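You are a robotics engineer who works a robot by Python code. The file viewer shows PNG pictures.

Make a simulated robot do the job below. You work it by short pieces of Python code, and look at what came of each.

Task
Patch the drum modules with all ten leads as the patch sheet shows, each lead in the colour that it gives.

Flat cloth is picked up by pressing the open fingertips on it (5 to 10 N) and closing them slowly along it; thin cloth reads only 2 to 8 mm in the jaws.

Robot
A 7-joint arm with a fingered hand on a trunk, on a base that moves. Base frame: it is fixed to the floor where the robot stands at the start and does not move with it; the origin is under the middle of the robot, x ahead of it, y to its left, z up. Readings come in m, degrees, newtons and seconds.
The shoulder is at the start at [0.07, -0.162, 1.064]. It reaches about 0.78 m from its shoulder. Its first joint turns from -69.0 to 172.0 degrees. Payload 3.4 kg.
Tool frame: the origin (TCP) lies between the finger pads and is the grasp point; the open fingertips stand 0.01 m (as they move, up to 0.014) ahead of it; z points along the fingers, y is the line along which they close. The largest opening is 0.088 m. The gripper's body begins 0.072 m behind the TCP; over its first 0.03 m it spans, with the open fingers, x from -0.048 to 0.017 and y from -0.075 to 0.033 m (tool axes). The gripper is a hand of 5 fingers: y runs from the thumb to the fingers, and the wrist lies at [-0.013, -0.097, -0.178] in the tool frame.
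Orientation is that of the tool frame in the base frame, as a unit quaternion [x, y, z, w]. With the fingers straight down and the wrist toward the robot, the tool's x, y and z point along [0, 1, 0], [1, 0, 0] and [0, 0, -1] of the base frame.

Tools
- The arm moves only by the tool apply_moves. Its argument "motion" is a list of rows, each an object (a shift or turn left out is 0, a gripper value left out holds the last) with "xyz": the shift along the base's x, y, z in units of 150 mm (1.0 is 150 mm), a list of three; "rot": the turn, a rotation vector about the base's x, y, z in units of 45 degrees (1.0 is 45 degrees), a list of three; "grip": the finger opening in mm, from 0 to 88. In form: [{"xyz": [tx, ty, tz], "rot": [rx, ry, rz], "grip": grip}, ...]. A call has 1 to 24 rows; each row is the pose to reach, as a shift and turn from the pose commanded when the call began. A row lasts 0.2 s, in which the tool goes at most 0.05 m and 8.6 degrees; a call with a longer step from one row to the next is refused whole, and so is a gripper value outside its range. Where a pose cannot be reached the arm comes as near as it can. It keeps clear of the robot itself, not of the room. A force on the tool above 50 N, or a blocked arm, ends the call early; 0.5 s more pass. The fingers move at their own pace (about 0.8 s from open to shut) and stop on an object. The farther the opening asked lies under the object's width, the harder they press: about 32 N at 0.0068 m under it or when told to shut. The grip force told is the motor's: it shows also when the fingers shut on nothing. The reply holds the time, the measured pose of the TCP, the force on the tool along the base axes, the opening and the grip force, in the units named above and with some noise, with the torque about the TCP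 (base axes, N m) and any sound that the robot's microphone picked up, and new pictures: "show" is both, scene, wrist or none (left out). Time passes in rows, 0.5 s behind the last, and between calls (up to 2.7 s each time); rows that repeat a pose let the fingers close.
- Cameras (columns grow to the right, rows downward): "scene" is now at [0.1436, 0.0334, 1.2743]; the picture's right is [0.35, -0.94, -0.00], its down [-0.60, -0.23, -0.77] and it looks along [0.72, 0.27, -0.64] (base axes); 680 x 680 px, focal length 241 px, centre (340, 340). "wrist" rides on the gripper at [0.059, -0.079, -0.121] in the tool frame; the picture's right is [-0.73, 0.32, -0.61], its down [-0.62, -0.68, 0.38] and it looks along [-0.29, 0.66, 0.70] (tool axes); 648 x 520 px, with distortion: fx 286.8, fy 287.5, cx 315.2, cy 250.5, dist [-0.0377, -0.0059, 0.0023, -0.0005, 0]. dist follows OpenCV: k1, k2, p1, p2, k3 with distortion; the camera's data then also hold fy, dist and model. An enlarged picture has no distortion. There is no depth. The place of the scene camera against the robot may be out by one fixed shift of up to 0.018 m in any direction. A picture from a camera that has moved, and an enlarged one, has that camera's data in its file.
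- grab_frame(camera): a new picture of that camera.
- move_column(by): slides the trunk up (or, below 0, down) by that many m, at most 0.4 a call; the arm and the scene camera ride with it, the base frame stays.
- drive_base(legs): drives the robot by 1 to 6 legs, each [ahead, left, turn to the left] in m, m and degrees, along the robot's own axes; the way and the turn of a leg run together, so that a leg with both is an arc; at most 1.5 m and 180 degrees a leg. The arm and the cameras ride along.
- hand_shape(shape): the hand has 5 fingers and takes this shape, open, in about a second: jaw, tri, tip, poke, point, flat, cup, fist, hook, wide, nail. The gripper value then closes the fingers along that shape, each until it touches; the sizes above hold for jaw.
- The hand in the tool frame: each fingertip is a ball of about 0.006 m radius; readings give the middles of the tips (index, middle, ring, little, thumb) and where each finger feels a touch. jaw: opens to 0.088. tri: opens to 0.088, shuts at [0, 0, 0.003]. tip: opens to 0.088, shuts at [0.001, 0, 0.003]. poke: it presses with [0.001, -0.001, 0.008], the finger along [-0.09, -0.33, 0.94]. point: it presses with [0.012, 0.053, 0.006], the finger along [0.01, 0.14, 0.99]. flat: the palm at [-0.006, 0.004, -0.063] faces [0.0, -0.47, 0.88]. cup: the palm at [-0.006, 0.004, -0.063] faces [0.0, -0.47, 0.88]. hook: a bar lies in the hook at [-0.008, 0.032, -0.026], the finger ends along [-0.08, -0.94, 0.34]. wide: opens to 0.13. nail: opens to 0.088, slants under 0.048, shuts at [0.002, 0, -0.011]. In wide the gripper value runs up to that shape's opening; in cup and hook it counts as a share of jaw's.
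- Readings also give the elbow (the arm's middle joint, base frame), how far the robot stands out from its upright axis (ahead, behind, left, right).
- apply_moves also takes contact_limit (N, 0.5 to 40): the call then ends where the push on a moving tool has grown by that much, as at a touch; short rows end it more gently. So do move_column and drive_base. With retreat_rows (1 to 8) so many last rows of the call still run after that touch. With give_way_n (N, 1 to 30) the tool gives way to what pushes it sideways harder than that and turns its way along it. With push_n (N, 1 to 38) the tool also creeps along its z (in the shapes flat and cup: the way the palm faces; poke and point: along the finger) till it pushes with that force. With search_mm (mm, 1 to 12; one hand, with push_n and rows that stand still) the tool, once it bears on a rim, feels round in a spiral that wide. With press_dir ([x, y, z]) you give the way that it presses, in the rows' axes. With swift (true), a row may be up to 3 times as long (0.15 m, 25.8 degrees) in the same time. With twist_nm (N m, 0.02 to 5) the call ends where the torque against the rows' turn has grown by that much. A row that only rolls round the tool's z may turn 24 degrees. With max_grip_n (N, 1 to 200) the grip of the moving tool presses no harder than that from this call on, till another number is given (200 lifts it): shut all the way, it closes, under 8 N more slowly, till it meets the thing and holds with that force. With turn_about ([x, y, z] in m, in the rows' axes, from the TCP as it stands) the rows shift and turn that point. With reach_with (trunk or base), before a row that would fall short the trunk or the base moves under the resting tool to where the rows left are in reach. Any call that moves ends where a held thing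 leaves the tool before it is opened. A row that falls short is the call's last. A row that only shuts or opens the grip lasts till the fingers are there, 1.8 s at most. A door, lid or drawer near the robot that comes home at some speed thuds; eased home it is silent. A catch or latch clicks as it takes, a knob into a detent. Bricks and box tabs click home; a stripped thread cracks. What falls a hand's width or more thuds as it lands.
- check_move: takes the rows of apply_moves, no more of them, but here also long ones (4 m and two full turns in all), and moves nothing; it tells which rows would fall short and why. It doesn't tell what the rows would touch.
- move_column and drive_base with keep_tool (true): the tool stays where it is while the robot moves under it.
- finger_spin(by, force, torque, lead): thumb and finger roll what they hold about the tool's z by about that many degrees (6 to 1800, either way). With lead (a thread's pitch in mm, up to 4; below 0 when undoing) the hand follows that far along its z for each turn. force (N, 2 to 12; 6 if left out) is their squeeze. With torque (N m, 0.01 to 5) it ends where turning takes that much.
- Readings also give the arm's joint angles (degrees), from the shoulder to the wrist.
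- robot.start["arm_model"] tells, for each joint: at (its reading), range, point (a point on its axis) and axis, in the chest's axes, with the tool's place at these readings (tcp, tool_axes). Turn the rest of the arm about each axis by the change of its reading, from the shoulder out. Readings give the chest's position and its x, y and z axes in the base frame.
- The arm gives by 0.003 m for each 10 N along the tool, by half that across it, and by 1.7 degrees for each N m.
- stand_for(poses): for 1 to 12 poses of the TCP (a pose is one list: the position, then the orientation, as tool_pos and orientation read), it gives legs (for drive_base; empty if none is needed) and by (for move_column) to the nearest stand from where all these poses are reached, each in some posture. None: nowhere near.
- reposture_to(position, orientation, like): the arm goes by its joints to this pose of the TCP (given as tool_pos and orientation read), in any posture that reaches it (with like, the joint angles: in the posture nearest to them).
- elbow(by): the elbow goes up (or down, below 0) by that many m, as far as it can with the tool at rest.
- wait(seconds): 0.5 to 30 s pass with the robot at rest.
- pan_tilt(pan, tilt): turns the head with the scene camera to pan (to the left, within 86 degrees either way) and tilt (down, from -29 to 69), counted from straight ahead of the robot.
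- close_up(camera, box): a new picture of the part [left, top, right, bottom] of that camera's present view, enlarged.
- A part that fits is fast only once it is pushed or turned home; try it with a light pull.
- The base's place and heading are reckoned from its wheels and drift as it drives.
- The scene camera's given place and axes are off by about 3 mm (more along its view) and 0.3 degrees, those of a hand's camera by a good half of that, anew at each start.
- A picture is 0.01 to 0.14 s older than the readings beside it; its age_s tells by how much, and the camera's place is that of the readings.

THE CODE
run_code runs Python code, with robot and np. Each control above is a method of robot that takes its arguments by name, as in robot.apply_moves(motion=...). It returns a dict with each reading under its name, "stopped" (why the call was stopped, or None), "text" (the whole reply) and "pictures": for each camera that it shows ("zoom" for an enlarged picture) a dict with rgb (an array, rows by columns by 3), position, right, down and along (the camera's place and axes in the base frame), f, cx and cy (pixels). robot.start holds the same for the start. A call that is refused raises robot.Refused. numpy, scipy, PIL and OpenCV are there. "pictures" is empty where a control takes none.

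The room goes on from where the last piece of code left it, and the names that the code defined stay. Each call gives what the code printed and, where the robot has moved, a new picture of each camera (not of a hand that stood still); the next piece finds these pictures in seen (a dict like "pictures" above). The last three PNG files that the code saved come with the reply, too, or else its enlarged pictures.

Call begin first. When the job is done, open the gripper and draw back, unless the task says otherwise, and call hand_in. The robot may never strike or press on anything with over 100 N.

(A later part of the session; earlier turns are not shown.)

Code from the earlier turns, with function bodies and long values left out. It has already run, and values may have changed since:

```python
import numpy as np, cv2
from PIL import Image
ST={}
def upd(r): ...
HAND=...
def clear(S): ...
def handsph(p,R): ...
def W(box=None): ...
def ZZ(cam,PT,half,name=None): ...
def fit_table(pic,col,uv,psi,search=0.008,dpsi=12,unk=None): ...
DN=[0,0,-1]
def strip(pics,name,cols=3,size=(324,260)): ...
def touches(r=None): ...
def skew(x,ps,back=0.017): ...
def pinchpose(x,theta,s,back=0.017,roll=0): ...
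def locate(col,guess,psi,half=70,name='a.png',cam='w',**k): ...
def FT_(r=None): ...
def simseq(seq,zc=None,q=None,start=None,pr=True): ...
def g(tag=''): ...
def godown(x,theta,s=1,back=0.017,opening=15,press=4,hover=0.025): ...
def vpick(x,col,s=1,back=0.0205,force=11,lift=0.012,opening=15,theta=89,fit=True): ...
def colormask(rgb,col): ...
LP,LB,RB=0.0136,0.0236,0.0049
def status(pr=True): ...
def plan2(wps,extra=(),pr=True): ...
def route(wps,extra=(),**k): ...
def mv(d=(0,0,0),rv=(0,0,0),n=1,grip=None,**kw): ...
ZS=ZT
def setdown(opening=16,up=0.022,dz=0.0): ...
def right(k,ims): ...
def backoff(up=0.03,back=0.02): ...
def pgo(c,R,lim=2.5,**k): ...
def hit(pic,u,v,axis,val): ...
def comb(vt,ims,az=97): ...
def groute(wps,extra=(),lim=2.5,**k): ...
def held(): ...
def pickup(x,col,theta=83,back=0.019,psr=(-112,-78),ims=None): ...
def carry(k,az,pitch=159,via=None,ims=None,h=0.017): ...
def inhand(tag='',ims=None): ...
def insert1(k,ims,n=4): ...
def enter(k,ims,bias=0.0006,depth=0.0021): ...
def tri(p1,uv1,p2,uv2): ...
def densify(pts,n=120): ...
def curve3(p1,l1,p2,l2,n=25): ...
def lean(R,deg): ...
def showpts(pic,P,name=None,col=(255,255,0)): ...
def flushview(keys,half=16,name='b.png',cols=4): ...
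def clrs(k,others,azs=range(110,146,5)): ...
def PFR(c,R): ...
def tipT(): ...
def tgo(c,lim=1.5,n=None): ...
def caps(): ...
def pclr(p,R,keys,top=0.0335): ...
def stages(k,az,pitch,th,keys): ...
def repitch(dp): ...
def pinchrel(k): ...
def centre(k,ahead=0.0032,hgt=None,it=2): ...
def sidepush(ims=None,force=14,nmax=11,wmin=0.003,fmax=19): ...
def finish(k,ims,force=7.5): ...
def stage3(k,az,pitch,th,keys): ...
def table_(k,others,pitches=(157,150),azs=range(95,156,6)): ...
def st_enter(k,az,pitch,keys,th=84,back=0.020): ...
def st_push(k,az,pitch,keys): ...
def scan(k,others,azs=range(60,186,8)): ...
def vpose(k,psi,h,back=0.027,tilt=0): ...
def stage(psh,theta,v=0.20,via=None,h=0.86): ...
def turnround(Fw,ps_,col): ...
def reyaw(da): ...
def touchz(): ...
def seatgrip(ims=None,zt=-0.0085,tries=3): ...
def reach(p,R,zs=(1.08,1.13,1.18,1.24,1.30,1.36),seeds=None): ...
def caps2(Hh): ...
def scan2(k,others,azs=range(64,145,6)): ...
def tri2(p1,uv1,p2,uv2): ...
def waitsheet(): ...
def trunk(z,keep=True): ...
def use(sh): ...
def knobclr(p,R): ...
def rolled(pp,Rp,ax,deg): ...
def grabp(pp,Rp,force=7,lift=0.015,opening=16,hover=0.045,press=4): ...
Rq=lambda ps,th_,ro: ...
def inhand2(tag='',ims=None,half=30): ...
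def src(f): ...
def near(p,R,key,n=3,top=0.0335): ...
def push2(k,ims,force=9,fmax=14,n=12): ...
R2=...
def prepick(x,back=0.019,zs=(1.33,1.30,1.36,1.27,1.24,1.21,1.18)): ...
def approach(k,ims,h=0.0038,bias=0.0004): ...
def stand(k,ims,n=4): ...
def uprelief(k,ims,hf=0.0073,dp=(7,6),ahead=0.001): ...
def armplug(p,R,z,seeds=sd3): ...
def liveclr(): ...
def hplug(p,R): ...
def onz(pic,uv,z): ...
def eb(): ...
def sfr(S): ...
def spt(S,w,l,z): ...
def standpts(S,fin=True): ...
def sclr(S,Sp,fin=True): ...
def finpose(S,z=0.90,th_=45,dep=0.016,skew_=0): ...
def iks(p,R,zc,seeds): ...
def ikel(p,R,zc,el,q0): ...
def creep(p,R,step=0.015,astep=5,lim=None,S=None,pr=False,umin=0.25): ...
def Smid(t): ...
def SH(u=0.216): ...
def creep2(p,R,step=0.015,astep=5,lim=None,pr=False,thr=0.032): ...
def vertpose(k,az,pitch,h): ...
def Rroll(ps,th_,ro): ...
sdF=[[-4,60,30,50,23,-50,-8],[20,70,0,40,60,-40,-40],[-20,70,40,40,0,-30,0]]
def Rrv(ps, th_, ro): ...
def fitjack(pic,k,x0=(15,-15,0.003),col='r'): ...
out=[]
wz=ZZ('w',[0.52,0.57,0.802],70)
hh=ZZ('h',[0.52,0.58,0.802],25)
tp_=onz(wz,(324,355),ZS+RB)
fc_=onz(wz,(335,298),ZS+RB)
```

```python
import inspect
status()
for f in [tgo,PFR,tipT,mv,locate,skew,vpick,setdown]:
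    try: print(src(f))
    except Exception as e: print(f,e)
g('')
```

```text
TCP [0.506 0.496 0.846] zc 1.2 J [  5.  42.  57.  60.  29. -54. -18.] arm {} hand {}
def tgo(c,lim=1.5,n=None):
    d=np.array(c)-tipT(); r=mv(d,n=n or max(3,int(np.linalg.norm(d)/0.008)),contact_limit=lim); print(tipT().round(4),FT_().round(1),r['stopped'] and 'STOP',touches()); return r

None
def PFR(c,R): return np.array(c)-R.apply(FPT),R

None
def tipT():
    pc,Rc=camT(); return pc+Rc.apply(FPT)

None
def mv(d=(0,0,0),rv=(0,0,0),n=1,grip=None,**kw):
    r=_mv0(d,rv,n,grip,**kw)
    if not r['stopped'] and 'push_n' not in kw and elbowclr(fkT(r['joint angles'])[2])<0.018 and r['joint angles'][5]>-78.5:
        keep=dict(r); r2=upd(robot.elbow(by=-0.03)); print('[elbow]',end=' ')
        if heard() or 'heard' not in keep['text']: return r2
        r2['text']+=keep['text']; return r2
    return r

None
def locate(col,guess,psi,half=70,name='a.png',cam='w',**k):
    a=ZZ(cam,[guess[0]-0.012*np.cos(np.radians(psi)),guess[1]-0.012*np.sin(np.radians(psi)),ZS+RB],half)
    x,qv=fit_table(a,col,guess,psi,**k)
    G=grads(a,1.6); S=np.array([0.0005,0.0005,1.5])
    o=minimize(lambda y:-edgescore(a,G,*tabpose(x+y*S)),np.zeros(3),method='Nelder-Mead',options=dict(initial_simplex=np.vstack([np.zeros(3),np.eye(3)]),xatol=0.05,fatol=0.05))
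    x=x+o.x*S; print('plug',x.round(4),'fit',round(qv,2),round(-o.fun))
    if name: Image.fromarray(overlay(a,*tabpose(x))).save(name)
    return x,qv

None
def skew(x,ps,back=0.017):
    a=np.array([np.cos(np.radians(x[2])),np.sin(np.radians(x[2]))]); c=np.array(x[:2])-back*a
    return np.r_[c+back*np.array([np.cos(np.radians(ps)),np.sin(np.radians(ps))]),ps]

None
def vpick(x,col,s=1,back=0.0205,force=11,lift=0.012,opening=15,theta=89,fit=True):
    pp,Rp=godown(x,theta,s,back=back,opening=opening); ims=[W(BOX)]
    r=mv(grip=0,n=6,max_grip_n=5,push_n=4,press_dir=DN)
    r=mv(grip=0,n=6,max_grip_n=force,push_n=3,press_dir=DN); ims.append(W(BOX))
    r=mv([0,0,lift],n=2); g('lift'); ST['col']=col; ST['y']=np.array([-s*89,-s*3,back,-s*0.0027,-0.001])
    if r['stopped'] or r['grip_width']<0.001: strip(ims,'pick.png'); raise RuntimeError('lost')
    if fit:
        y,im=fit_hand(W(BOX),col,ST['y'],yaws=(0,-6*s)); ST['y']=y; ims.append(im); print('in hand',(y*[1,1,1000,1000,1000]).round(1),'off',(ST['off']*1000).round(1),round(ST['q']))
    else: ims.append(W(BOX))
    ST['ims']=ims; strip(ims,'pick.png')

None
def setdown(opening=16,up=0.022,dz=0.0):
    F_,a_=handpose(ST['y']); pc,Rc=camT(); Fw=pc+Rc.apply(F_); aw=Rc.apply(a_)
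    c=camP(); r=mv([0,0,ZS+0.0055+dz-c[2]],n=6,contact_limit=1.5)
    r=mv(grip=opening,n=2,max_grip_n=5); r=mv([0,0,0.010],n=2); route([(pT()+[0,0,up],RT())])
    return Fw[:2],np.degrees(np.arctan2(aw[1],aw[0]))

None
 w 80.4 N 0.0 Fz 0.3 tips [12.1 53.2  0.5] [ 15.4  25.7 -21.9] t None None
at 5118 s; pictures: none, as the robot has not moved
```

```python
a=W([0,0,648,520]); Image.fromarray(a['rgb'] if isinstance(a,dict) else a).save('a.png')
b=ZZ('h',[0.48,0.62,0.81],110); Image.fromarray(b['rgb']).save('b.png')
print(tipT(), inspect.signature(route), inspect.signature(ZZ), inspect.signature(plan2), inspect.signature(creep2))
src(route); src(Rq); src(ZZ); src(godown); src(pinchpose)
```

```text
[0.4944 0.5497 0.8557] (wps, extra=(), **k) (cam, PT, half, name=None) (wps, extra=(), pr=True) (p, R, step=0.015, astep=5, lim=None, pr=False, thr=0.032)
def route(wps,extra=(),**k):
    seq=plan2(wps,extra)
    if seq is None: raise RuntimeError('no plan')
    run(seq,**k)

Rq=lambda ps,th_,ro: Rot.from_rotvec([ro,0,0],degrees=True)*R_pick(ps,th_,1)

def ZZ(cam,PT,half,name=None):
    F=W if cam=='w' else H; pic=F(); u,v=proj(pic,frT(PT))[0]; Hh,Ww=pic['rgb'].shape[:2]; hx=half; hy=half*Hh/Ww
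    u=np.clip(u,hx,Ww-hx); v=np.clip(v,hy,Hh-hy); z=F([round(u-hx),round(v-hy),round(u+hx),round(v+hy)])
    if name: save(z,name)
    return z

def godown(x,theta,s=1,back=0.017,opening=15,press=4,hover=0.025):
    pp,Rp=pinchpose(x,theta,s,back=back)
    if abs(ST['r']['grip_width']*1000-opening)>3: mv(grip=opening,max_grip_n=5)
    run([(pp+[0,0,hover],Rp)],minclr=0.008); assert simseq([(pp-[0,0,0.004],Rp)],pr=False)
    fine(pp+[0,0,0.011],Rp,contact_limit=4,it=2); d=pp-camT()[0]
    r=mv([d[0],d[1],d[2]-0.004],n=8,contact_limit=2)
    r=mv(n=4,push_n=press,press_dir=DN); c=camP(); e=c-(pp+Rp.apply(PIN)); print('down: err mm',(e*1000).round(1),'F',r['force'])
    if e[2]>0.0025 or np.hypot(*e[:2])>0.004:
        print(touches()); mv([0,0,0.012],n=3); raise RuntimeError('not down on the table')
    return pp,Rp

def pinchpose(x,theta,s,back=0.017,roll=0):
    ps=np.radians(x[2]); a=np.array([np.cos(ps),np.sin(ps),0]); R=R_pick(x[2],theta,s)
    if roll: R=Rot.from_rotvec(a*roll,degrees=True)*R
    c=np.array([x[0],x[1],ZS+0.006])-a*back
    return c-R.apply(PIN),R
at 5118 s; pictures: a.png, b.png
```

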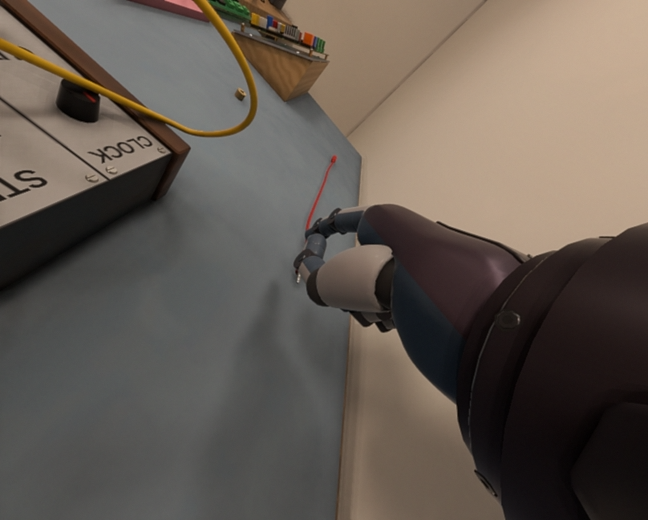

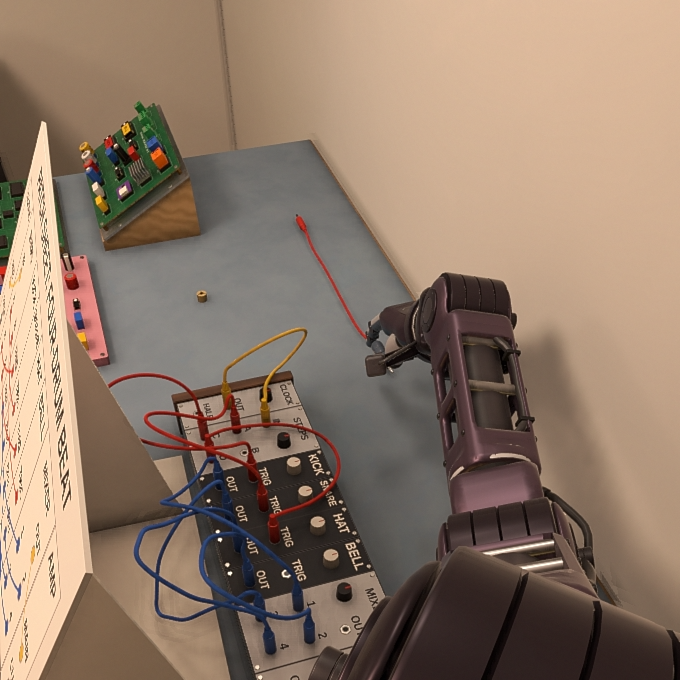

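```python
R1=Rq(175,105,10)
route([PFR([0.541,0.562,0.84],R1)],contact_limit=4)
status(); eb()
r=tgo([0.541,0.562,ZS+0.018])
ZZ('w',[0.525,0.565,0.805],70,'a.png');
```

```text
plan2 ['.'] margin 0.072 t 1.2
TCP [0.548 0.508 0.832] zc 1.2 J [  9.  45.  52.  51.  12. -45. -10.] arm {} hand {}
TCP [0.548 0.508 0.832] zc 1.2 J [  9.  45.  52.  51.  12. -45. -10.] arm {} hand {}
elbow [0.433 0.13  1.002] [  9.  45.  52.  51.  12. -45. -10.] 1.2 None []
[0.5409 0.5626 0.817 ] [ 0.2 -0.1 -0.7] None none
at 5122 s; pictures: scene, wrist, a.png
```

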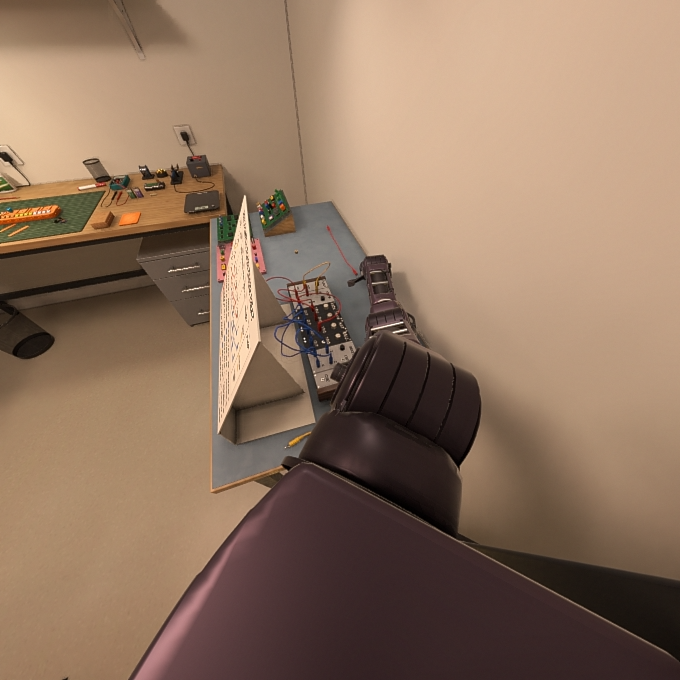

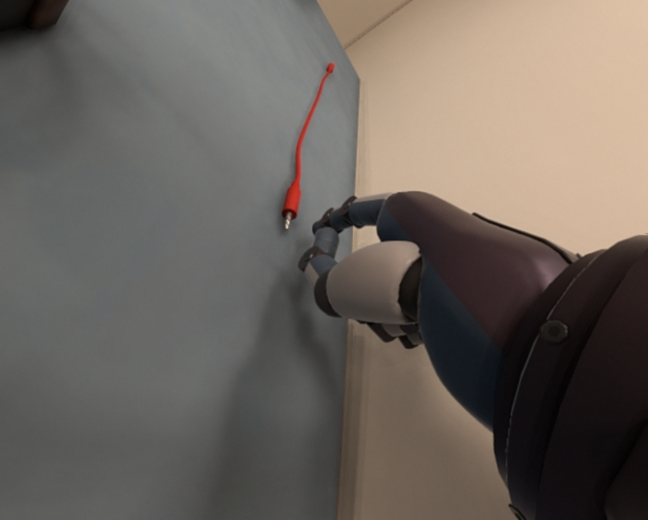

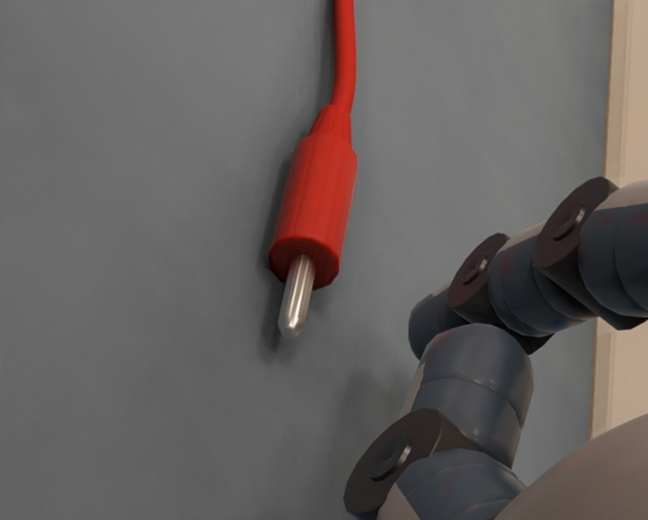

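```python
r=tgo([0.541,0.567,ZS+0.0085])
r=tgo([0.515,0.567,ZS+0.0085])
a=ZZ('w',[0.51,0.565,0.805],80)
r=tgo([0.492,0.567,ZS+0.0085])
b=ZZ('w',[0.49,0.565,0.805],80)
strip([a,b],'a.png'); status()
```

```text
[0.5414 0.5662 0.8074] [ 0.1 -0.7  0.1] None none
[0.514  0.5666 0.8111] [ 0.2 -0.1 -0.4] None none
[0.4919 0.5703 0.8068] [-0.1  0.7  0.1] None none
TCP [0.497 0.513 0.8  ] zc 1.2 J [ 14.  40.  48.  49.   3. -42.  -4.] arm {} hand {'table': -0.0}
at 5127 s; pictures: scene, wrist, a.png
```

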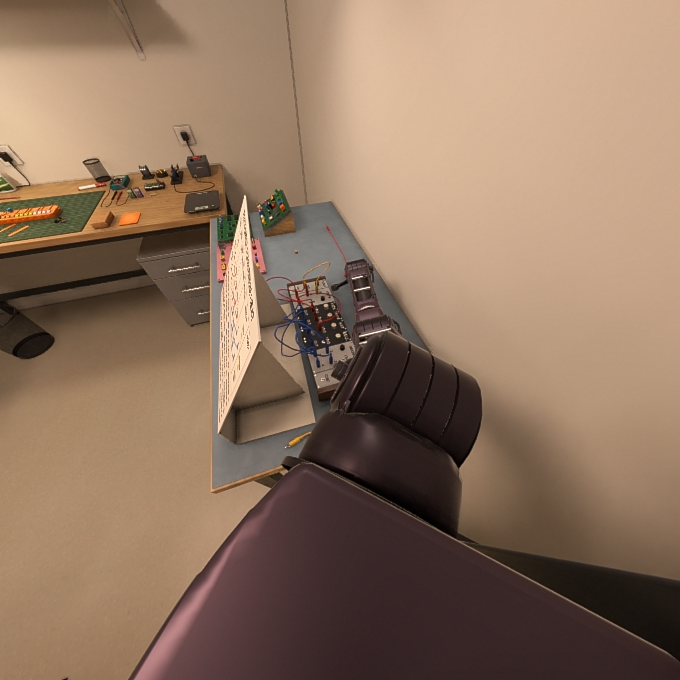

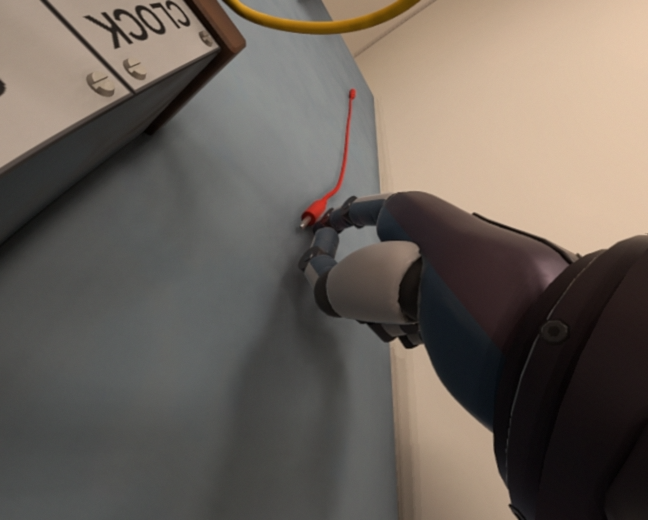

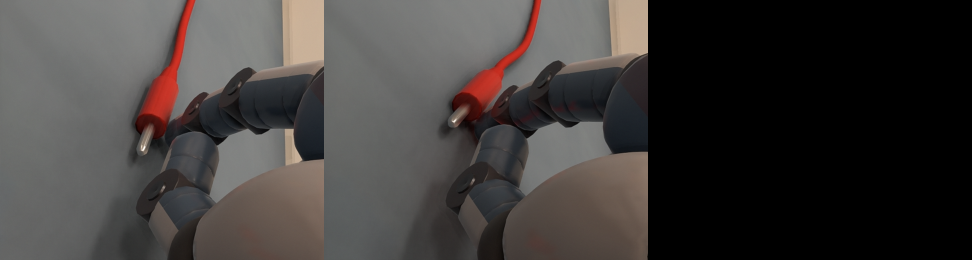

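```python
r=tgo([0.480,0.568,ZS+0.0095])
r=tgo([0.488,0.566,ZS+0.012])
r=tgo([0.490,0.56,ZS+0.035])
a=ZZ('w',[0.475,0.58,0.805],80)
Image.fromarray(a['rgb']).save('a.png'); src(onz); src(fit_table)
```

```text
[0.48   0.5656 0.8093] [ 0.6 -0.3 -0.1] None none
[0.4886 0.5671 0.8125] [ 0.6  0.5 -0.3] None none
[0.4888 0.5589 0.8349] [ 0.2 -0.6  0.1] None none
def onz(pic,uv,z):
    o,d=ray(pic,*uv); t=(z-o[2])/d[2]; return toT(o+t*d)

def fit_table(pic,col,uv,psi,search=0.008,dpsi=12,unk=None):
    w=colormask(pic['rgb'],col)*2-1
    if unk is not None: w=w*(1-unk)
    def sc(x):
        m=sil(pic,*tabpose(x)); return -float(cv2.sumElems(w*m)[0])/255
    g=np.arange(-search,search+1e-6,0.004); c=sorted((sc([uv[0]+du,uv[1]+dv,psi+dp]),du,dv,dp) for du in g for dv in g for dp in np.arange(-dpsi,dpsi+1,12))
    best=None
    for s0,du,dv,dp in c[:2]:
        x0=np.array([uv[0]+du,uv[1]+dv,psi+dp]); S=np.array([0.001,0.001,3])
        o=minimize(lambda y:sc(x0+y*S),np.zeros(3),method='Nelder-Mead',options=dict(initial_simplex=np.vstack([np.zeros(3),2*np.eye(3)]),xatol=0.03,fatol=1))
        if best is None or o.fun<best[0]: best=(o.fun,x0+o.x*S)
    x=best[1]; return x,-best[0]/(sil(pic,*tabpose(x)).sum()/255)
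at 5130 s; pictures: scene, wrist, a.png
```

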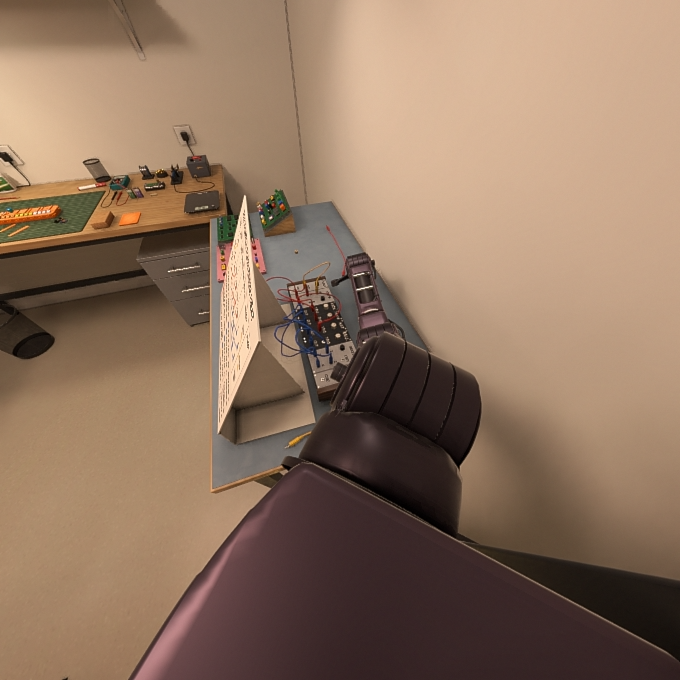

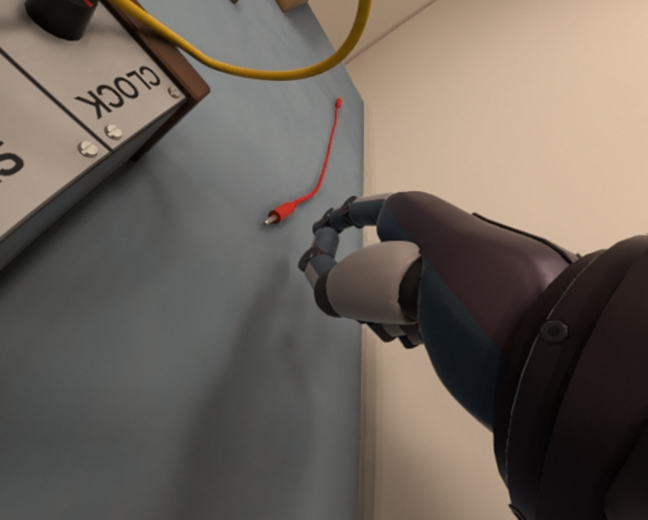

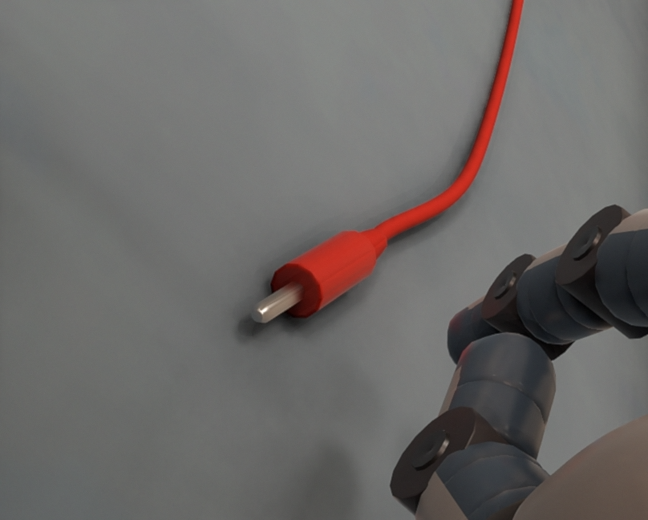

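```python
for uv in [(258,316),(296,290),(365,245),(385,231),(410,220),(440,203),(465,180),(490,115),(515,10)]:
    print(uv,onz(a,uv,ZS+(0.0049 if uv[0]<390 else 0.002)).round(4))
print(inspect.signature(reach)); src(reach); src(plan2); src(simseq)
```

```text
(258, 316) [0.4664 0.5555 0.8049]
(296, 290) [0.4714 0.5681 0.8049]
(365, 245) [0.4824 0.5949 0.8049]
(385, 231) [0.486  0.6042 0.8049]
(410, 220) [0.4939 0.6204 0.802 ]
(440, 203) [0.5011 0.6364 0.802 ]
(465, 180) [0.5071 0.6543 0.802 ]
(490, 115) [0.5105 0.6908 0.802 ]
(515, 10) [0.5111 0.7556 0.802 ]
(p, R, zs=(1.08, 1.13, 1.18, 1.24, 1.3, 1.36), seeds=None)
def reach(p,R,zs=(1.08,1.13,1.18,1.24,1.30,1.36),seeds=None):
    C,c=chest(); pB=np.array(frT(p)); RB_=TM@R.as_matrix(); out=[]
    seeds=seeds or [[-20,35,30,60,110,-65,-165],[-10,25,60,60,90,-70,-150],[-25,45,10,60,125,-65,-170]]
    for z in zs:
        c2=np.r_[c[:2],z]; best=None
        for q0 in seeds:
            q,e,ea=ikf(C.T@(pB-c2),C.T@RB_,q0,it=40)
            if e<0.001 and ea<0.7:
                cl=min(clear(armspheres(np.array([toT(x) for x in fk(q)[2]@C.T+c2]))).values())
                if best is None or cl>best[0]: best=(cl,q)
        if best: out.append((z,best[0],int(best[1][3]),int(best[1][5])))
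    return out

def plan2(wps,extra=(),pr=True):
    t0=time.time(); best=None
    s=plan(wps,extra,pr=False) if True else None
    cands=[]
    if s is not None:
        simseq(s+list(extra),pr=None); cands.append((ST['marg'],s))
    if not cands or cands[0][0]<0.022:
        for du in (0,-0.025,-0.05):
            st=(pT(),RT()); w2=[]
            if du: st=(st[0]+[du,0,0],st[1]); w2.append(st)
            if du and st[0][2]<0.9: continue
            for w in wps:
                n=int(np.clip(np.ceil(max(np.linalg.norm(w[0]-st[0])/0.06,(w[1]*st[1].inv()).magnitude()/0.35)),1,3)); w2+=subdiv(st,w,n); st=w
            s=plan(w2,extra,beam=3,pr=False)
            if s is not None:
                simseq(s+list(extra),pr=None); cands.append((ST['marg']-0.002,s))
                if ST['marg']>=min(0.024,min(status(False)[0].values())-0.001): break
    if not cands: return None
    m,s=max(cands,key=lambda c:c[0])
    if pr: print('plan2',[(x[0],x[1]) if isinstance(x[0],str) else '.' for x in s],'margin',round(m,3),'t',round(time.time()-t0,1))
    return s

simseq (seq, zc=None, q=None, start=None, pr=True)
at 5130 s; pictures: none, as the robot has not moved
```

```python
for ps,t_,ro in [(175,105,10),(-165,98,10),(-175,100,10),(180,105,15),(-170,105,20)]:
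    R_=Rq(ps,t_,ro); p_,_=PFR([0.489,0.611,ZS+0.009],R_)
    print(ps,t_,ro,reach(p_,R_,zs=(1.08,1.13,1.17,1.2),seeds=[list(ST['r']['joint angles'])]), 'low', round((p_+R_.apply(HAND[:,:3]) )[:,2].min(),4) if isinstance(HAND,np.ndarray) else type(HAND))
```

```text
175 105 10 [(1.08, 0.01, 50, -55), (1.13, 0.055, 40, -45), (1.17, 0.063, 26, -34)] low 0.8081
-165 98 10 [(1.08, 0.054, 28, -48)] low 0.8081
-175 100 10 [(1.08, 0.032, 43, -52), (1.13, 0.074, 31, -41)] low 0.8081
180 105 15 [(1.08, -0.002, 53, -49), (1.13, 0.042, 44, -39), (1.17, 0.069, 30, -28)] low 0.808
-170 105 20 [(1.08, 0.007, 52, -39), (1.13, 0.049, 41, -29), (1.17, 0.075, 23, -17)] low 0.808
at 5130 s; pictures: none, as the robot has not moved
```

```python
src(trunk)
trunk(1.14); eb()
R2=Rq(-175,100,10)
route([PFR([0.4895,0.610,0.825],R2)],contact_limit=4); status(); eb()
a=ZZ('w',[0.487,0.605,0.805],60,'a.png'); print(tipT())
```

```text
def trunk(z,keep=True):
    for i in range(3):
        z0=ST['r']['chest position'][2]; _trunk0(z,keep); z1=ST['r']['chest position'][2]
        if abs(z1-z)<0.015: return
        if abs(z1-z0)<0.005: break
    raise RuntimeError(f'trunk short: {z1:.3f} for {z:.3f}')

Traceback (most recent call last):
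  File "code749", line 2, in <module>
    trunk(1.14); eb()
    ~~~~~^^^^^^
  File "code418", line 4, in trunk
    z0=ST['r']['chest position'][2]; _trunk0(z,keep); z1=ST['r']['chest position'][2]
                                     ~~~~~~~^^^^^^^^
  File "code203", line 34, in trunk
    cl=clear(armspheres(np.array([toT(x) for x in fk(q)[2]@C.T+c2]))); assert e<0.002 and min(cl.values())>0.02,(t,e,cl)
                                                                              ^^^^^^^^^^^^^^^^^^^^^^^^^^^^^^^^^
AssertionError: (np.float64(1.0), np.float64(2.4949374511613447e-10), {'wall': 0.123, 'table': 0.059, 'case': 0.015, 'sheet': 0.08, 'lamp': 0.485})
at 5131 s; pictures: scene, wrist
```

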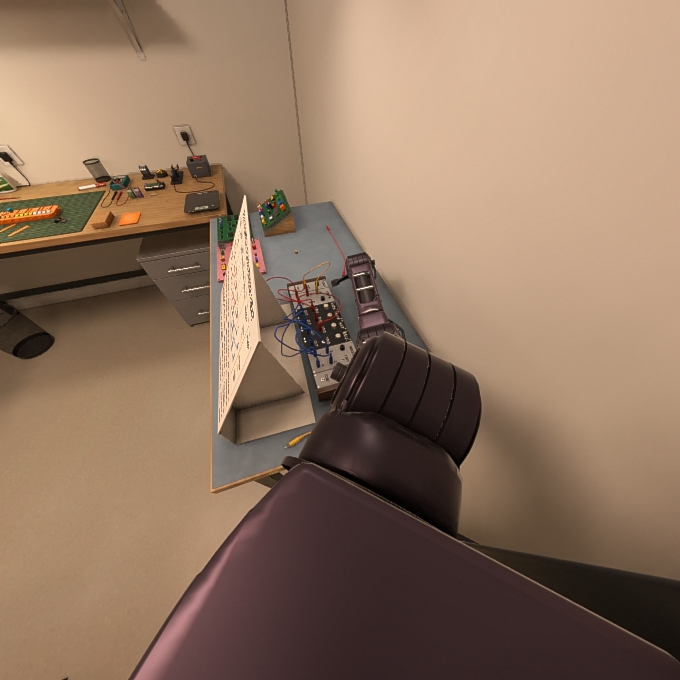

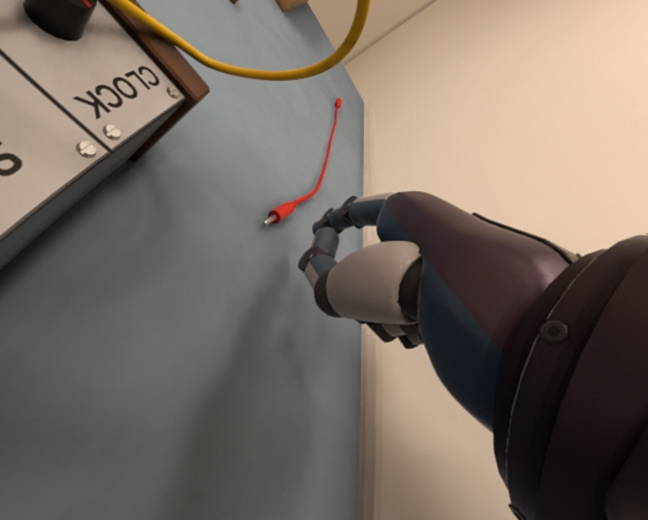

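```python
eb(); upd(robot.elbow(by=0.025)); eb()
trunk(1.14); eb()
R2=Rq(-175,100,10)
route([PFR([0.4895,0.610,0.825],R2)],contact_limit=4); status(); eb()
a=ZZ('w',[0.487,0.605,0.805],60,'a.png'); print(tipT())
```

```text
elbow [0.402 0.118 0.975] [ 10.  38.  50.  61.   4. -50.  -4.] 1.2 None []
elbow [0.448 0.116 1.003] [  0.  47.  35.  61.  12. -48.  14.] 1.201 None []
elbow [0.466 0.12  0.956] [ -4.  51.  38.  71.  16. -58.  14.] 1.139 None []
plan2 [('z', 1.08), '.'] margin 0.052 t 0.8
TCP [0.505 0.557 0.817] zc 1.08 J [ 12.  63.  30.  48.  38. -51. -10.] arm {} hand {'table': 0.018}
TCP [0.505 0.557 0.817] zc 1.08 J [ 12.  63.  30.  48.  38. -51. -10.] arm {} hand {'table': 0.018}
elbow [0.46  0.166 0.958] [ 12.  63.  30.  48.  38. -51. -10.] 1.079 None []
[0.4894 0.6115 0.8246]
at 5138 s; pictures: scene, wrist, a.png
```

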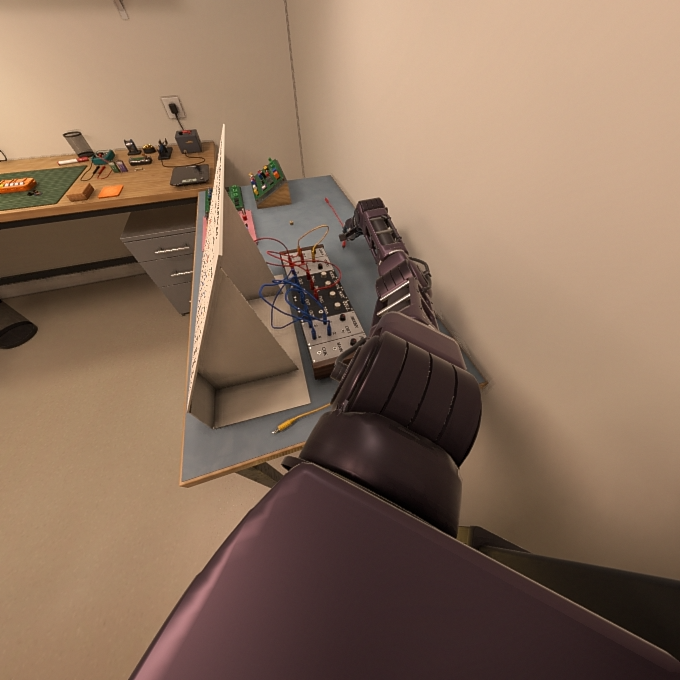

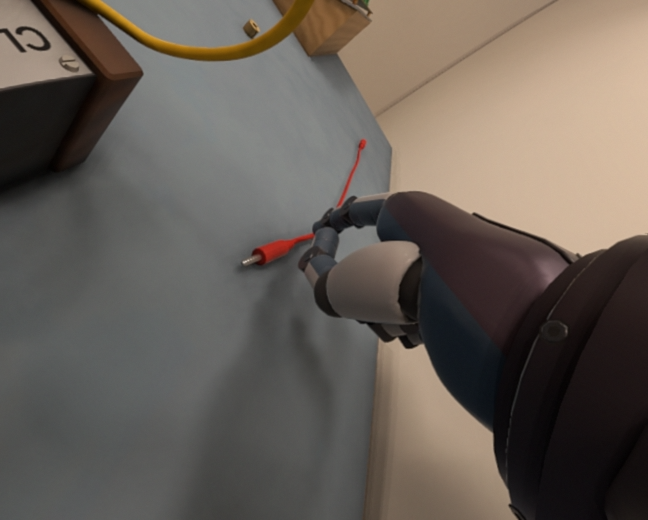

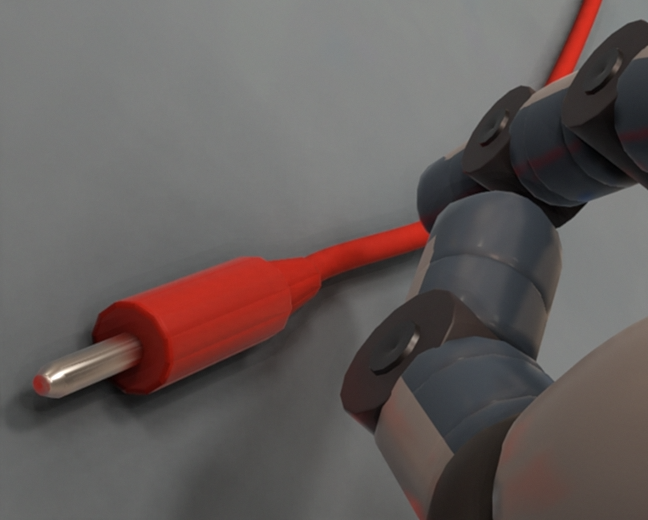

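```python
for uv,z in [((40,385),.0049),((135,350),.0049),((275,285),.0049),((318,265),.0049),((370,248),.004),((420,235),.003)]:
    print(uv,onz(a,uv,ZS+z).round(4))
c=onz(a,(370,248),ZS+0.004)
r=tgo([c[0],c[1],ZS+0.018])
b=ZZ('w',[0.487,0.605,0.805],60,'a.png'); print(tipT())
```

```text
(40, 385) [0.467  0.5557 0.8049]
(135, 350) [0.4729 0.5686 0.8049]
(275, 285) [0.4828 0.5939 0.8049]
(318, 265) [0.4864 0.6032 0.8049]
(370, 248) [0.4923 0.6162 0.804 ]
(420, 235) [0.4991 0.6299 0.803 ]
[0.4937 0.6175 0.8188] [ 0.3 -0.1  0.1] None none
[0.4937 0.6175 0.8188]
at 5139 s; pictures: scene, wrist, a.png
```

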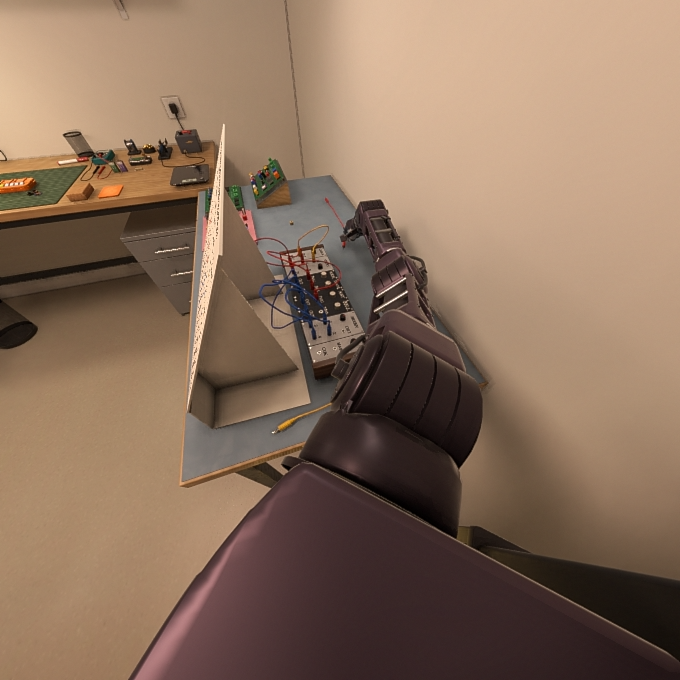

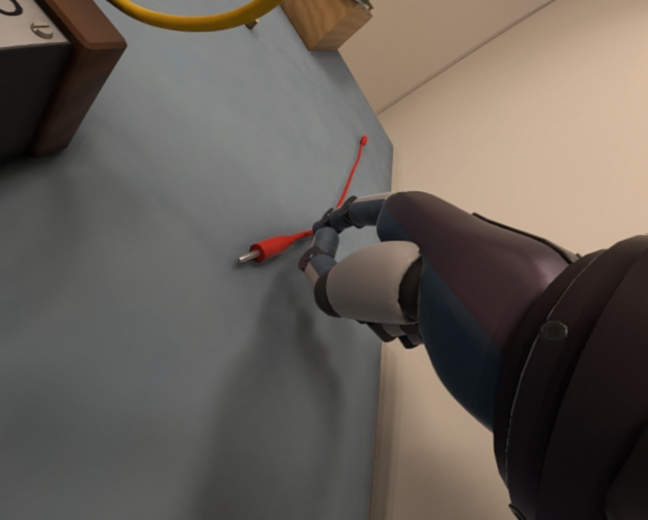

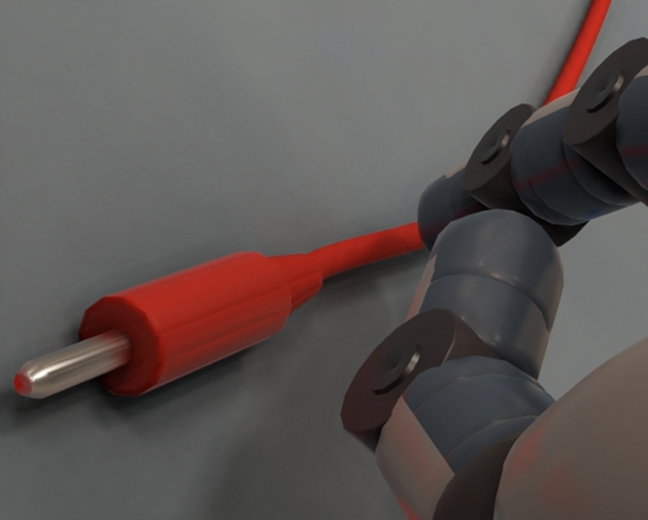

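```python
r=tgo([0.4912,0.6142,ZS+0.008],lim=1.5,n=5)
r=mv(n=4,push_n=3,press_dir=DN); print(tipT().round(4),FT_().round(1),touches())
a=ZZ('w',[0.487,0.605,0.805],70)
r=mv([-0.002,-0.05,0],n=10,push_n=3,press_dir=DN); print(tipT().round(4),FT_().round(1),touches()); eb()
b=ZZ('w',tipT(),90); strip([a,b],'a.png')
```

```text
[0.4901 0.6146 0.809 ] [-0.1  0.7  1.8] STOP none
[0.4906 0.6147 0.8084] [-0.3  0.1  2.8] none
[0.4901 0.5633 0.8077] [0.9 1.9 3.1] none
elbow [0.486 0.12  0.915] [ -8.  55.  45.  68.  34. -56.  -3.] 1.079 None []
at 5145 s; pictures: scene, wrist, a.png
```

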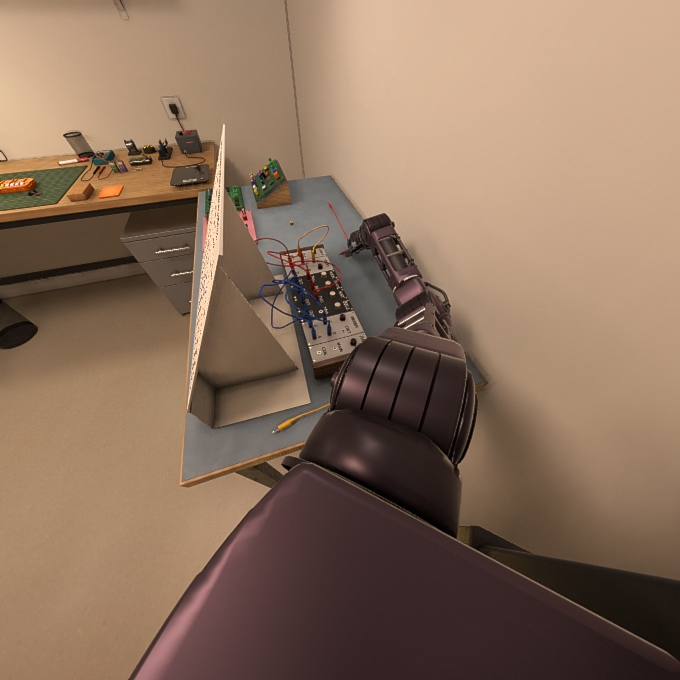

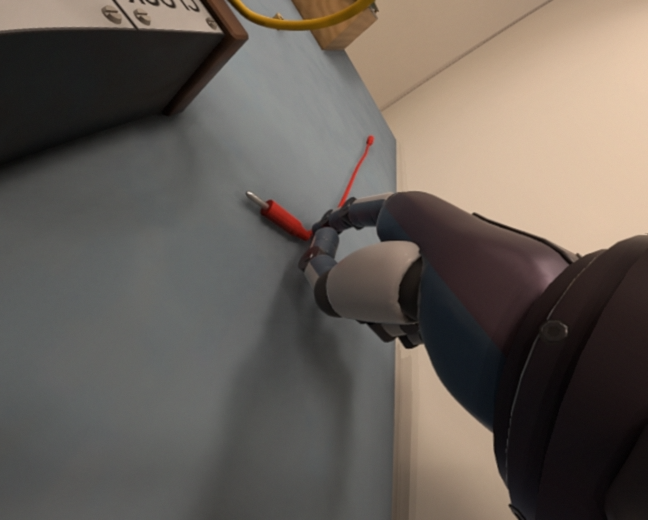

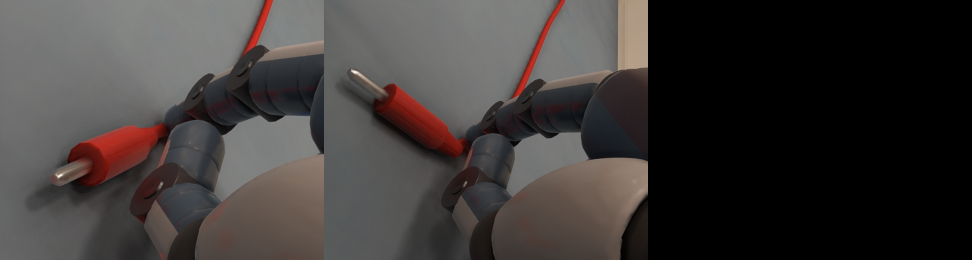

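```python
r=tgo(tipT()+[0.002,0,0.02],lim=4)
a=ZZ('w',[0.465,0.565,0.805],80,'a.png')
for v in (0.56,0.53,0.50,0.47,0.45):
    for t_ in (83,89):
        pp,Rp=pinchpose([0.455,v,182],t_,1,back=0.0205); print(v,t_,reach(pp,Rp,zs=(1.06,1.1,1.15,1.2),seeds=[list(ST['r']['joint angles'])]))
```

```text
[0.4903 0.5622 0.8257] [-1.5 -0.7  0.2] None none
0.56 83 []
0.56 89 []
0.53 83 [(1.06, 0.06, 39, -62), (1.1, 0.068, 32, -56)]
0.53 89 [(1.06, 0.056, 45, -62), (1.1, 0.076, 39, -56), (1.15, 0.075, 23, -47)]
0.5 83 [(1.06, 0.048, 57, -67), (1.1, 0.063, 52, -62), (1.15, 0.068, 43, -54), (1.2, 0.068, 24, -45)]
0.5 89 [(1.06, 0.047, 60, -68), (1.1, 0.062, 56, -62), (1.15, 0.079, 48, -54), (1.2, 0.084, 34, -45)]
0.47 83 [(1.06, 0.035, 69, -72), (1.1, 0.054, 65, -67), (1.15, 0.063, 58, -59), (1.2, 0.068, 48, -51)]
0.47 89 [(1.06, 0.034, 72, -73), (1.1, 0.053, 69, -67), (1.15, 0.072, 62, -59), (1.2, 0.079, 52, -50)]
0.45 83 [(1.06, 0.022, 76, -75), (1.1, 0.049, 73, -69), (1.15, 0.06, 66, -62), (1.2, 0.065, 57, -53)]
0.45 89 [(1.06, 0.022, 79, -75), (1.1, 0.049, 76, -70), (1.15, 0.066, 70, -62), (1.2, 0.075, 61, -53)]
at 5146 s; pictures: scene, wrist, a.png
```

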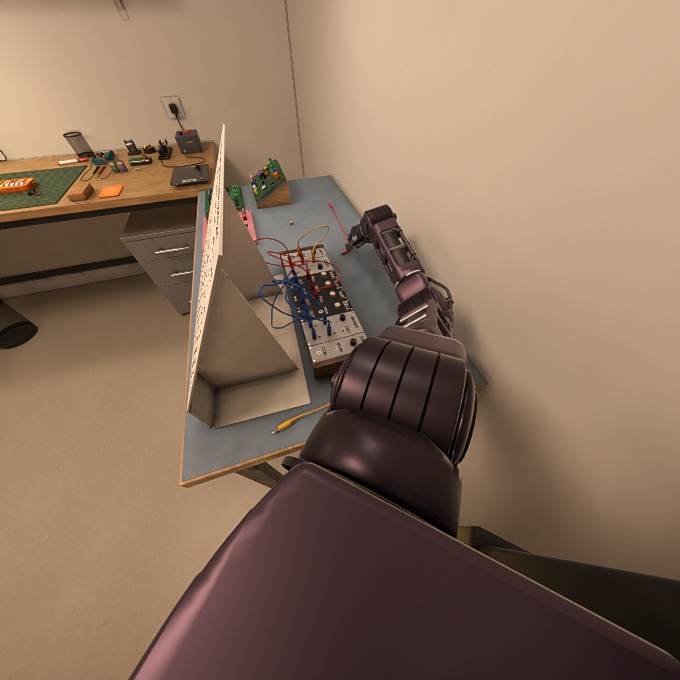

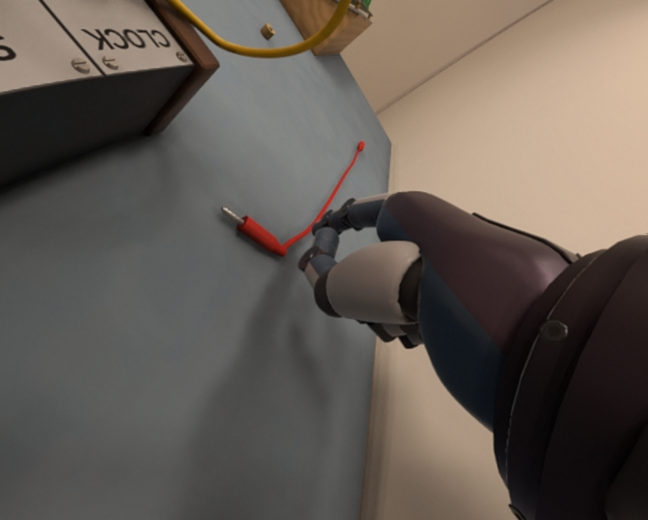

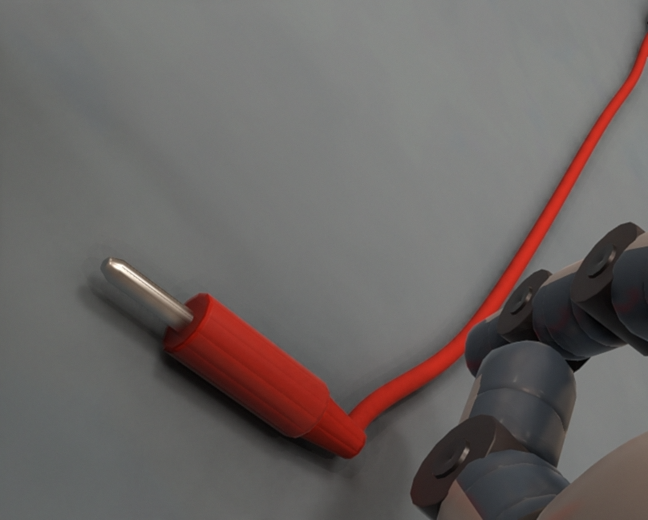

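```python
f_=onz(a,(187,325),ZS+RB); e_=onz(a,(352,443),ZS+RB); ps=np.degrees(np.arctan2(*(f_-e_)[[1,0]])); print(f_,e_,ps)
x,q_=locate('red',f_[:2],ps,name='b.png')
for uv in [(365,415),(420,378),(480,320),(560,195)]: print(onz(a,uv,ZS+0.002).round(4))
trunk(1.15); eb()
```

```text
[0.4549 0.5282 0.8049] [0.4855 0.5391 0.8049] -160.2378242367017
Traceback (most recent call last):
  File "code754", line 2, in <module>
    x,q_=locate('red',f_[:2],ps,name='b.png')
         ~~~~~~^^^^^^^^^^^^^^^^^^^^^^^^^^^^^^
  File "code137", line 11, in locate
    x,qv=fit_table(a,col,guess,psi,**k)
         ~~~~~~~~~^^^^^^^^^^^^^^^^^^^^^
  File "code35", line 30, in fit_table
    w=colormask(pic['rgb'],col)*2-1
      ~~~~~~~~~~~~~~~~~~~~~~~~~^~
TypeError: unsupported operand type(s) for *: 'NoneType' and 'int'
at 5146 s; pictures: 10192_zoom.png
```

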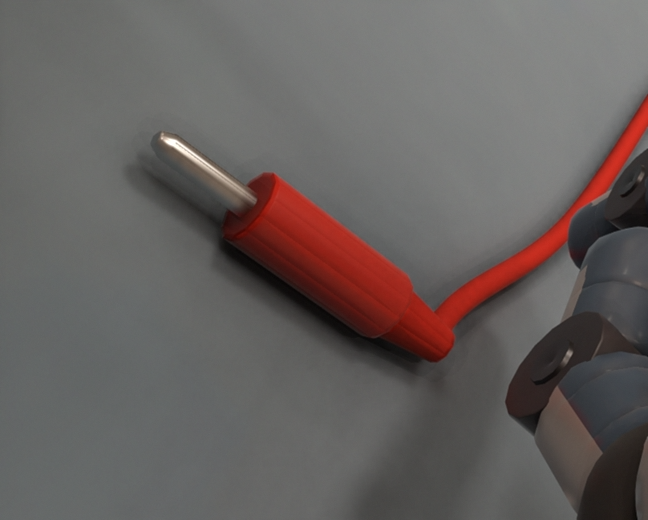

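```python
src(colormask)
x,q_=locate('r',f_[:2],ps,name='b.png')
for uv in [(365,415),(420,378),(480,320),(560,195)]: print(onz(a,uv,ZS+0.002).round(4))
trunk(1.15); eb()
```

```text
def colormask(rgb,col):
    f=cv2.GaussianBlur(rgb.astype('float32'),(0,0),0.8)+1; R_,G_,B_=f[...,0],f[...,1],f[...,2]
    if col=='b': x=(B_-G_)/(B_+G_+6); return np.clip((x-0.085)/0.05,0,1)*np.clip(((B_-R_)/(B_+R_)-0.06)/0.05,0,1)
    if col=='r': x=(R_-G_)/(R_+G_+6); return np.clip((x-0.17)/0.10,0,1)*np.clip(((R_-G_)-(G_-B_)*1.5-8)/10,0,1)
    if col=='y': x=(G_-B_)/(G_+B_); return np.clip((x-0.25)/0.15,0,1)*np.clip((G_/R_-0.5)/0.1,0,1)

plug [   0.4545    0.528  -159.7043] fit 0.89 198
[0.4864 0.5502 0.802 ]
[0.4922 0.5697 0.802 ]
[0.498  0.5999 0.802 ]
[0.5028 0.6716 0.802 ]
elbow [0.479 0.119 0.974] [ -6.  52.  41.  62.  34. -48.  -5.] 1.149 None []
at 5148 s; pictures: scene, wrist, b.png
```

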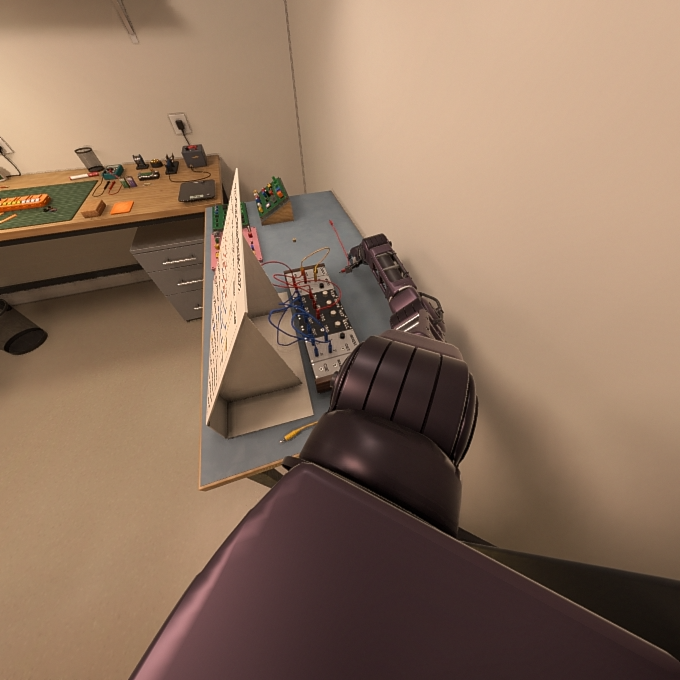

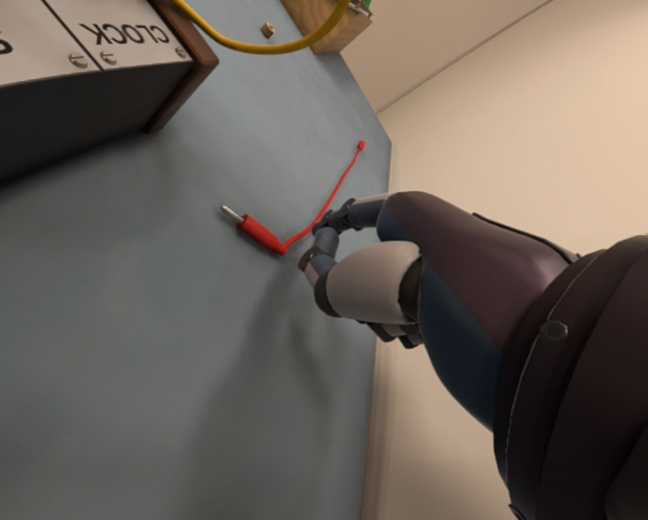

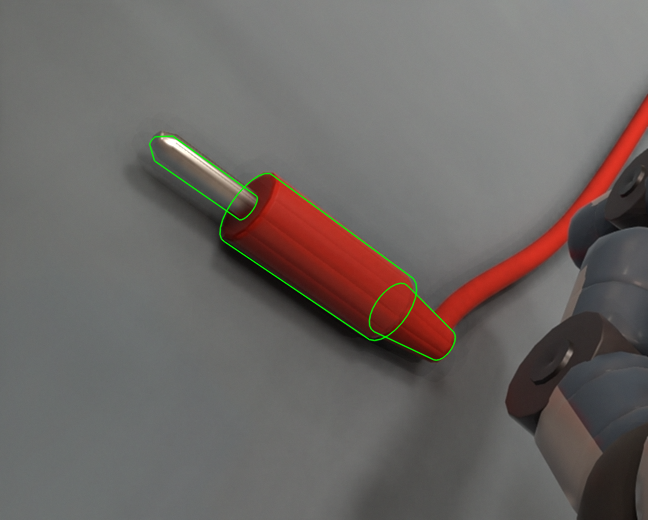

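```python
r=tgo([0.4745,0.553,ZS+0.022]); r=tgo([0.4745,0.553,ZS+0.0082])
ims=[ZZ('w',tipT(),90)]
r=tgo([0.477,0.525,ZS+0.0082]); ims.append(ZZ('w',tipT(),90)); eb()
r=tgo([0.479,0.50,ZS+0.0082]); ims.append(ZZ('w',tipT(),90)); eb()
strip(ims,'a.png')
```

```text
[0.4746 0.5519 0.8236] [0.1 0.1 0.3] None none
[0.4734 0.5535 0.8095] [ 1.1 -0.2 -0.5] None none
[0.4766 0.5256 0.8063] [ 0.7  0.7 -0.3] None none
elbow [0.483 0.079 0.943] [-13.  45.  46.  75.  29. -51.   0.] 1.149 None []
[0.4768 0.5004 0.8095] [-0.4  1.3  0.2] None none
elbow [0.492 0.054 0.935] [-18.  41.  49.  83.  28. -54.   2.] 1.149 None []
at 5154 s; pictures: scene, wrist, a.png
```

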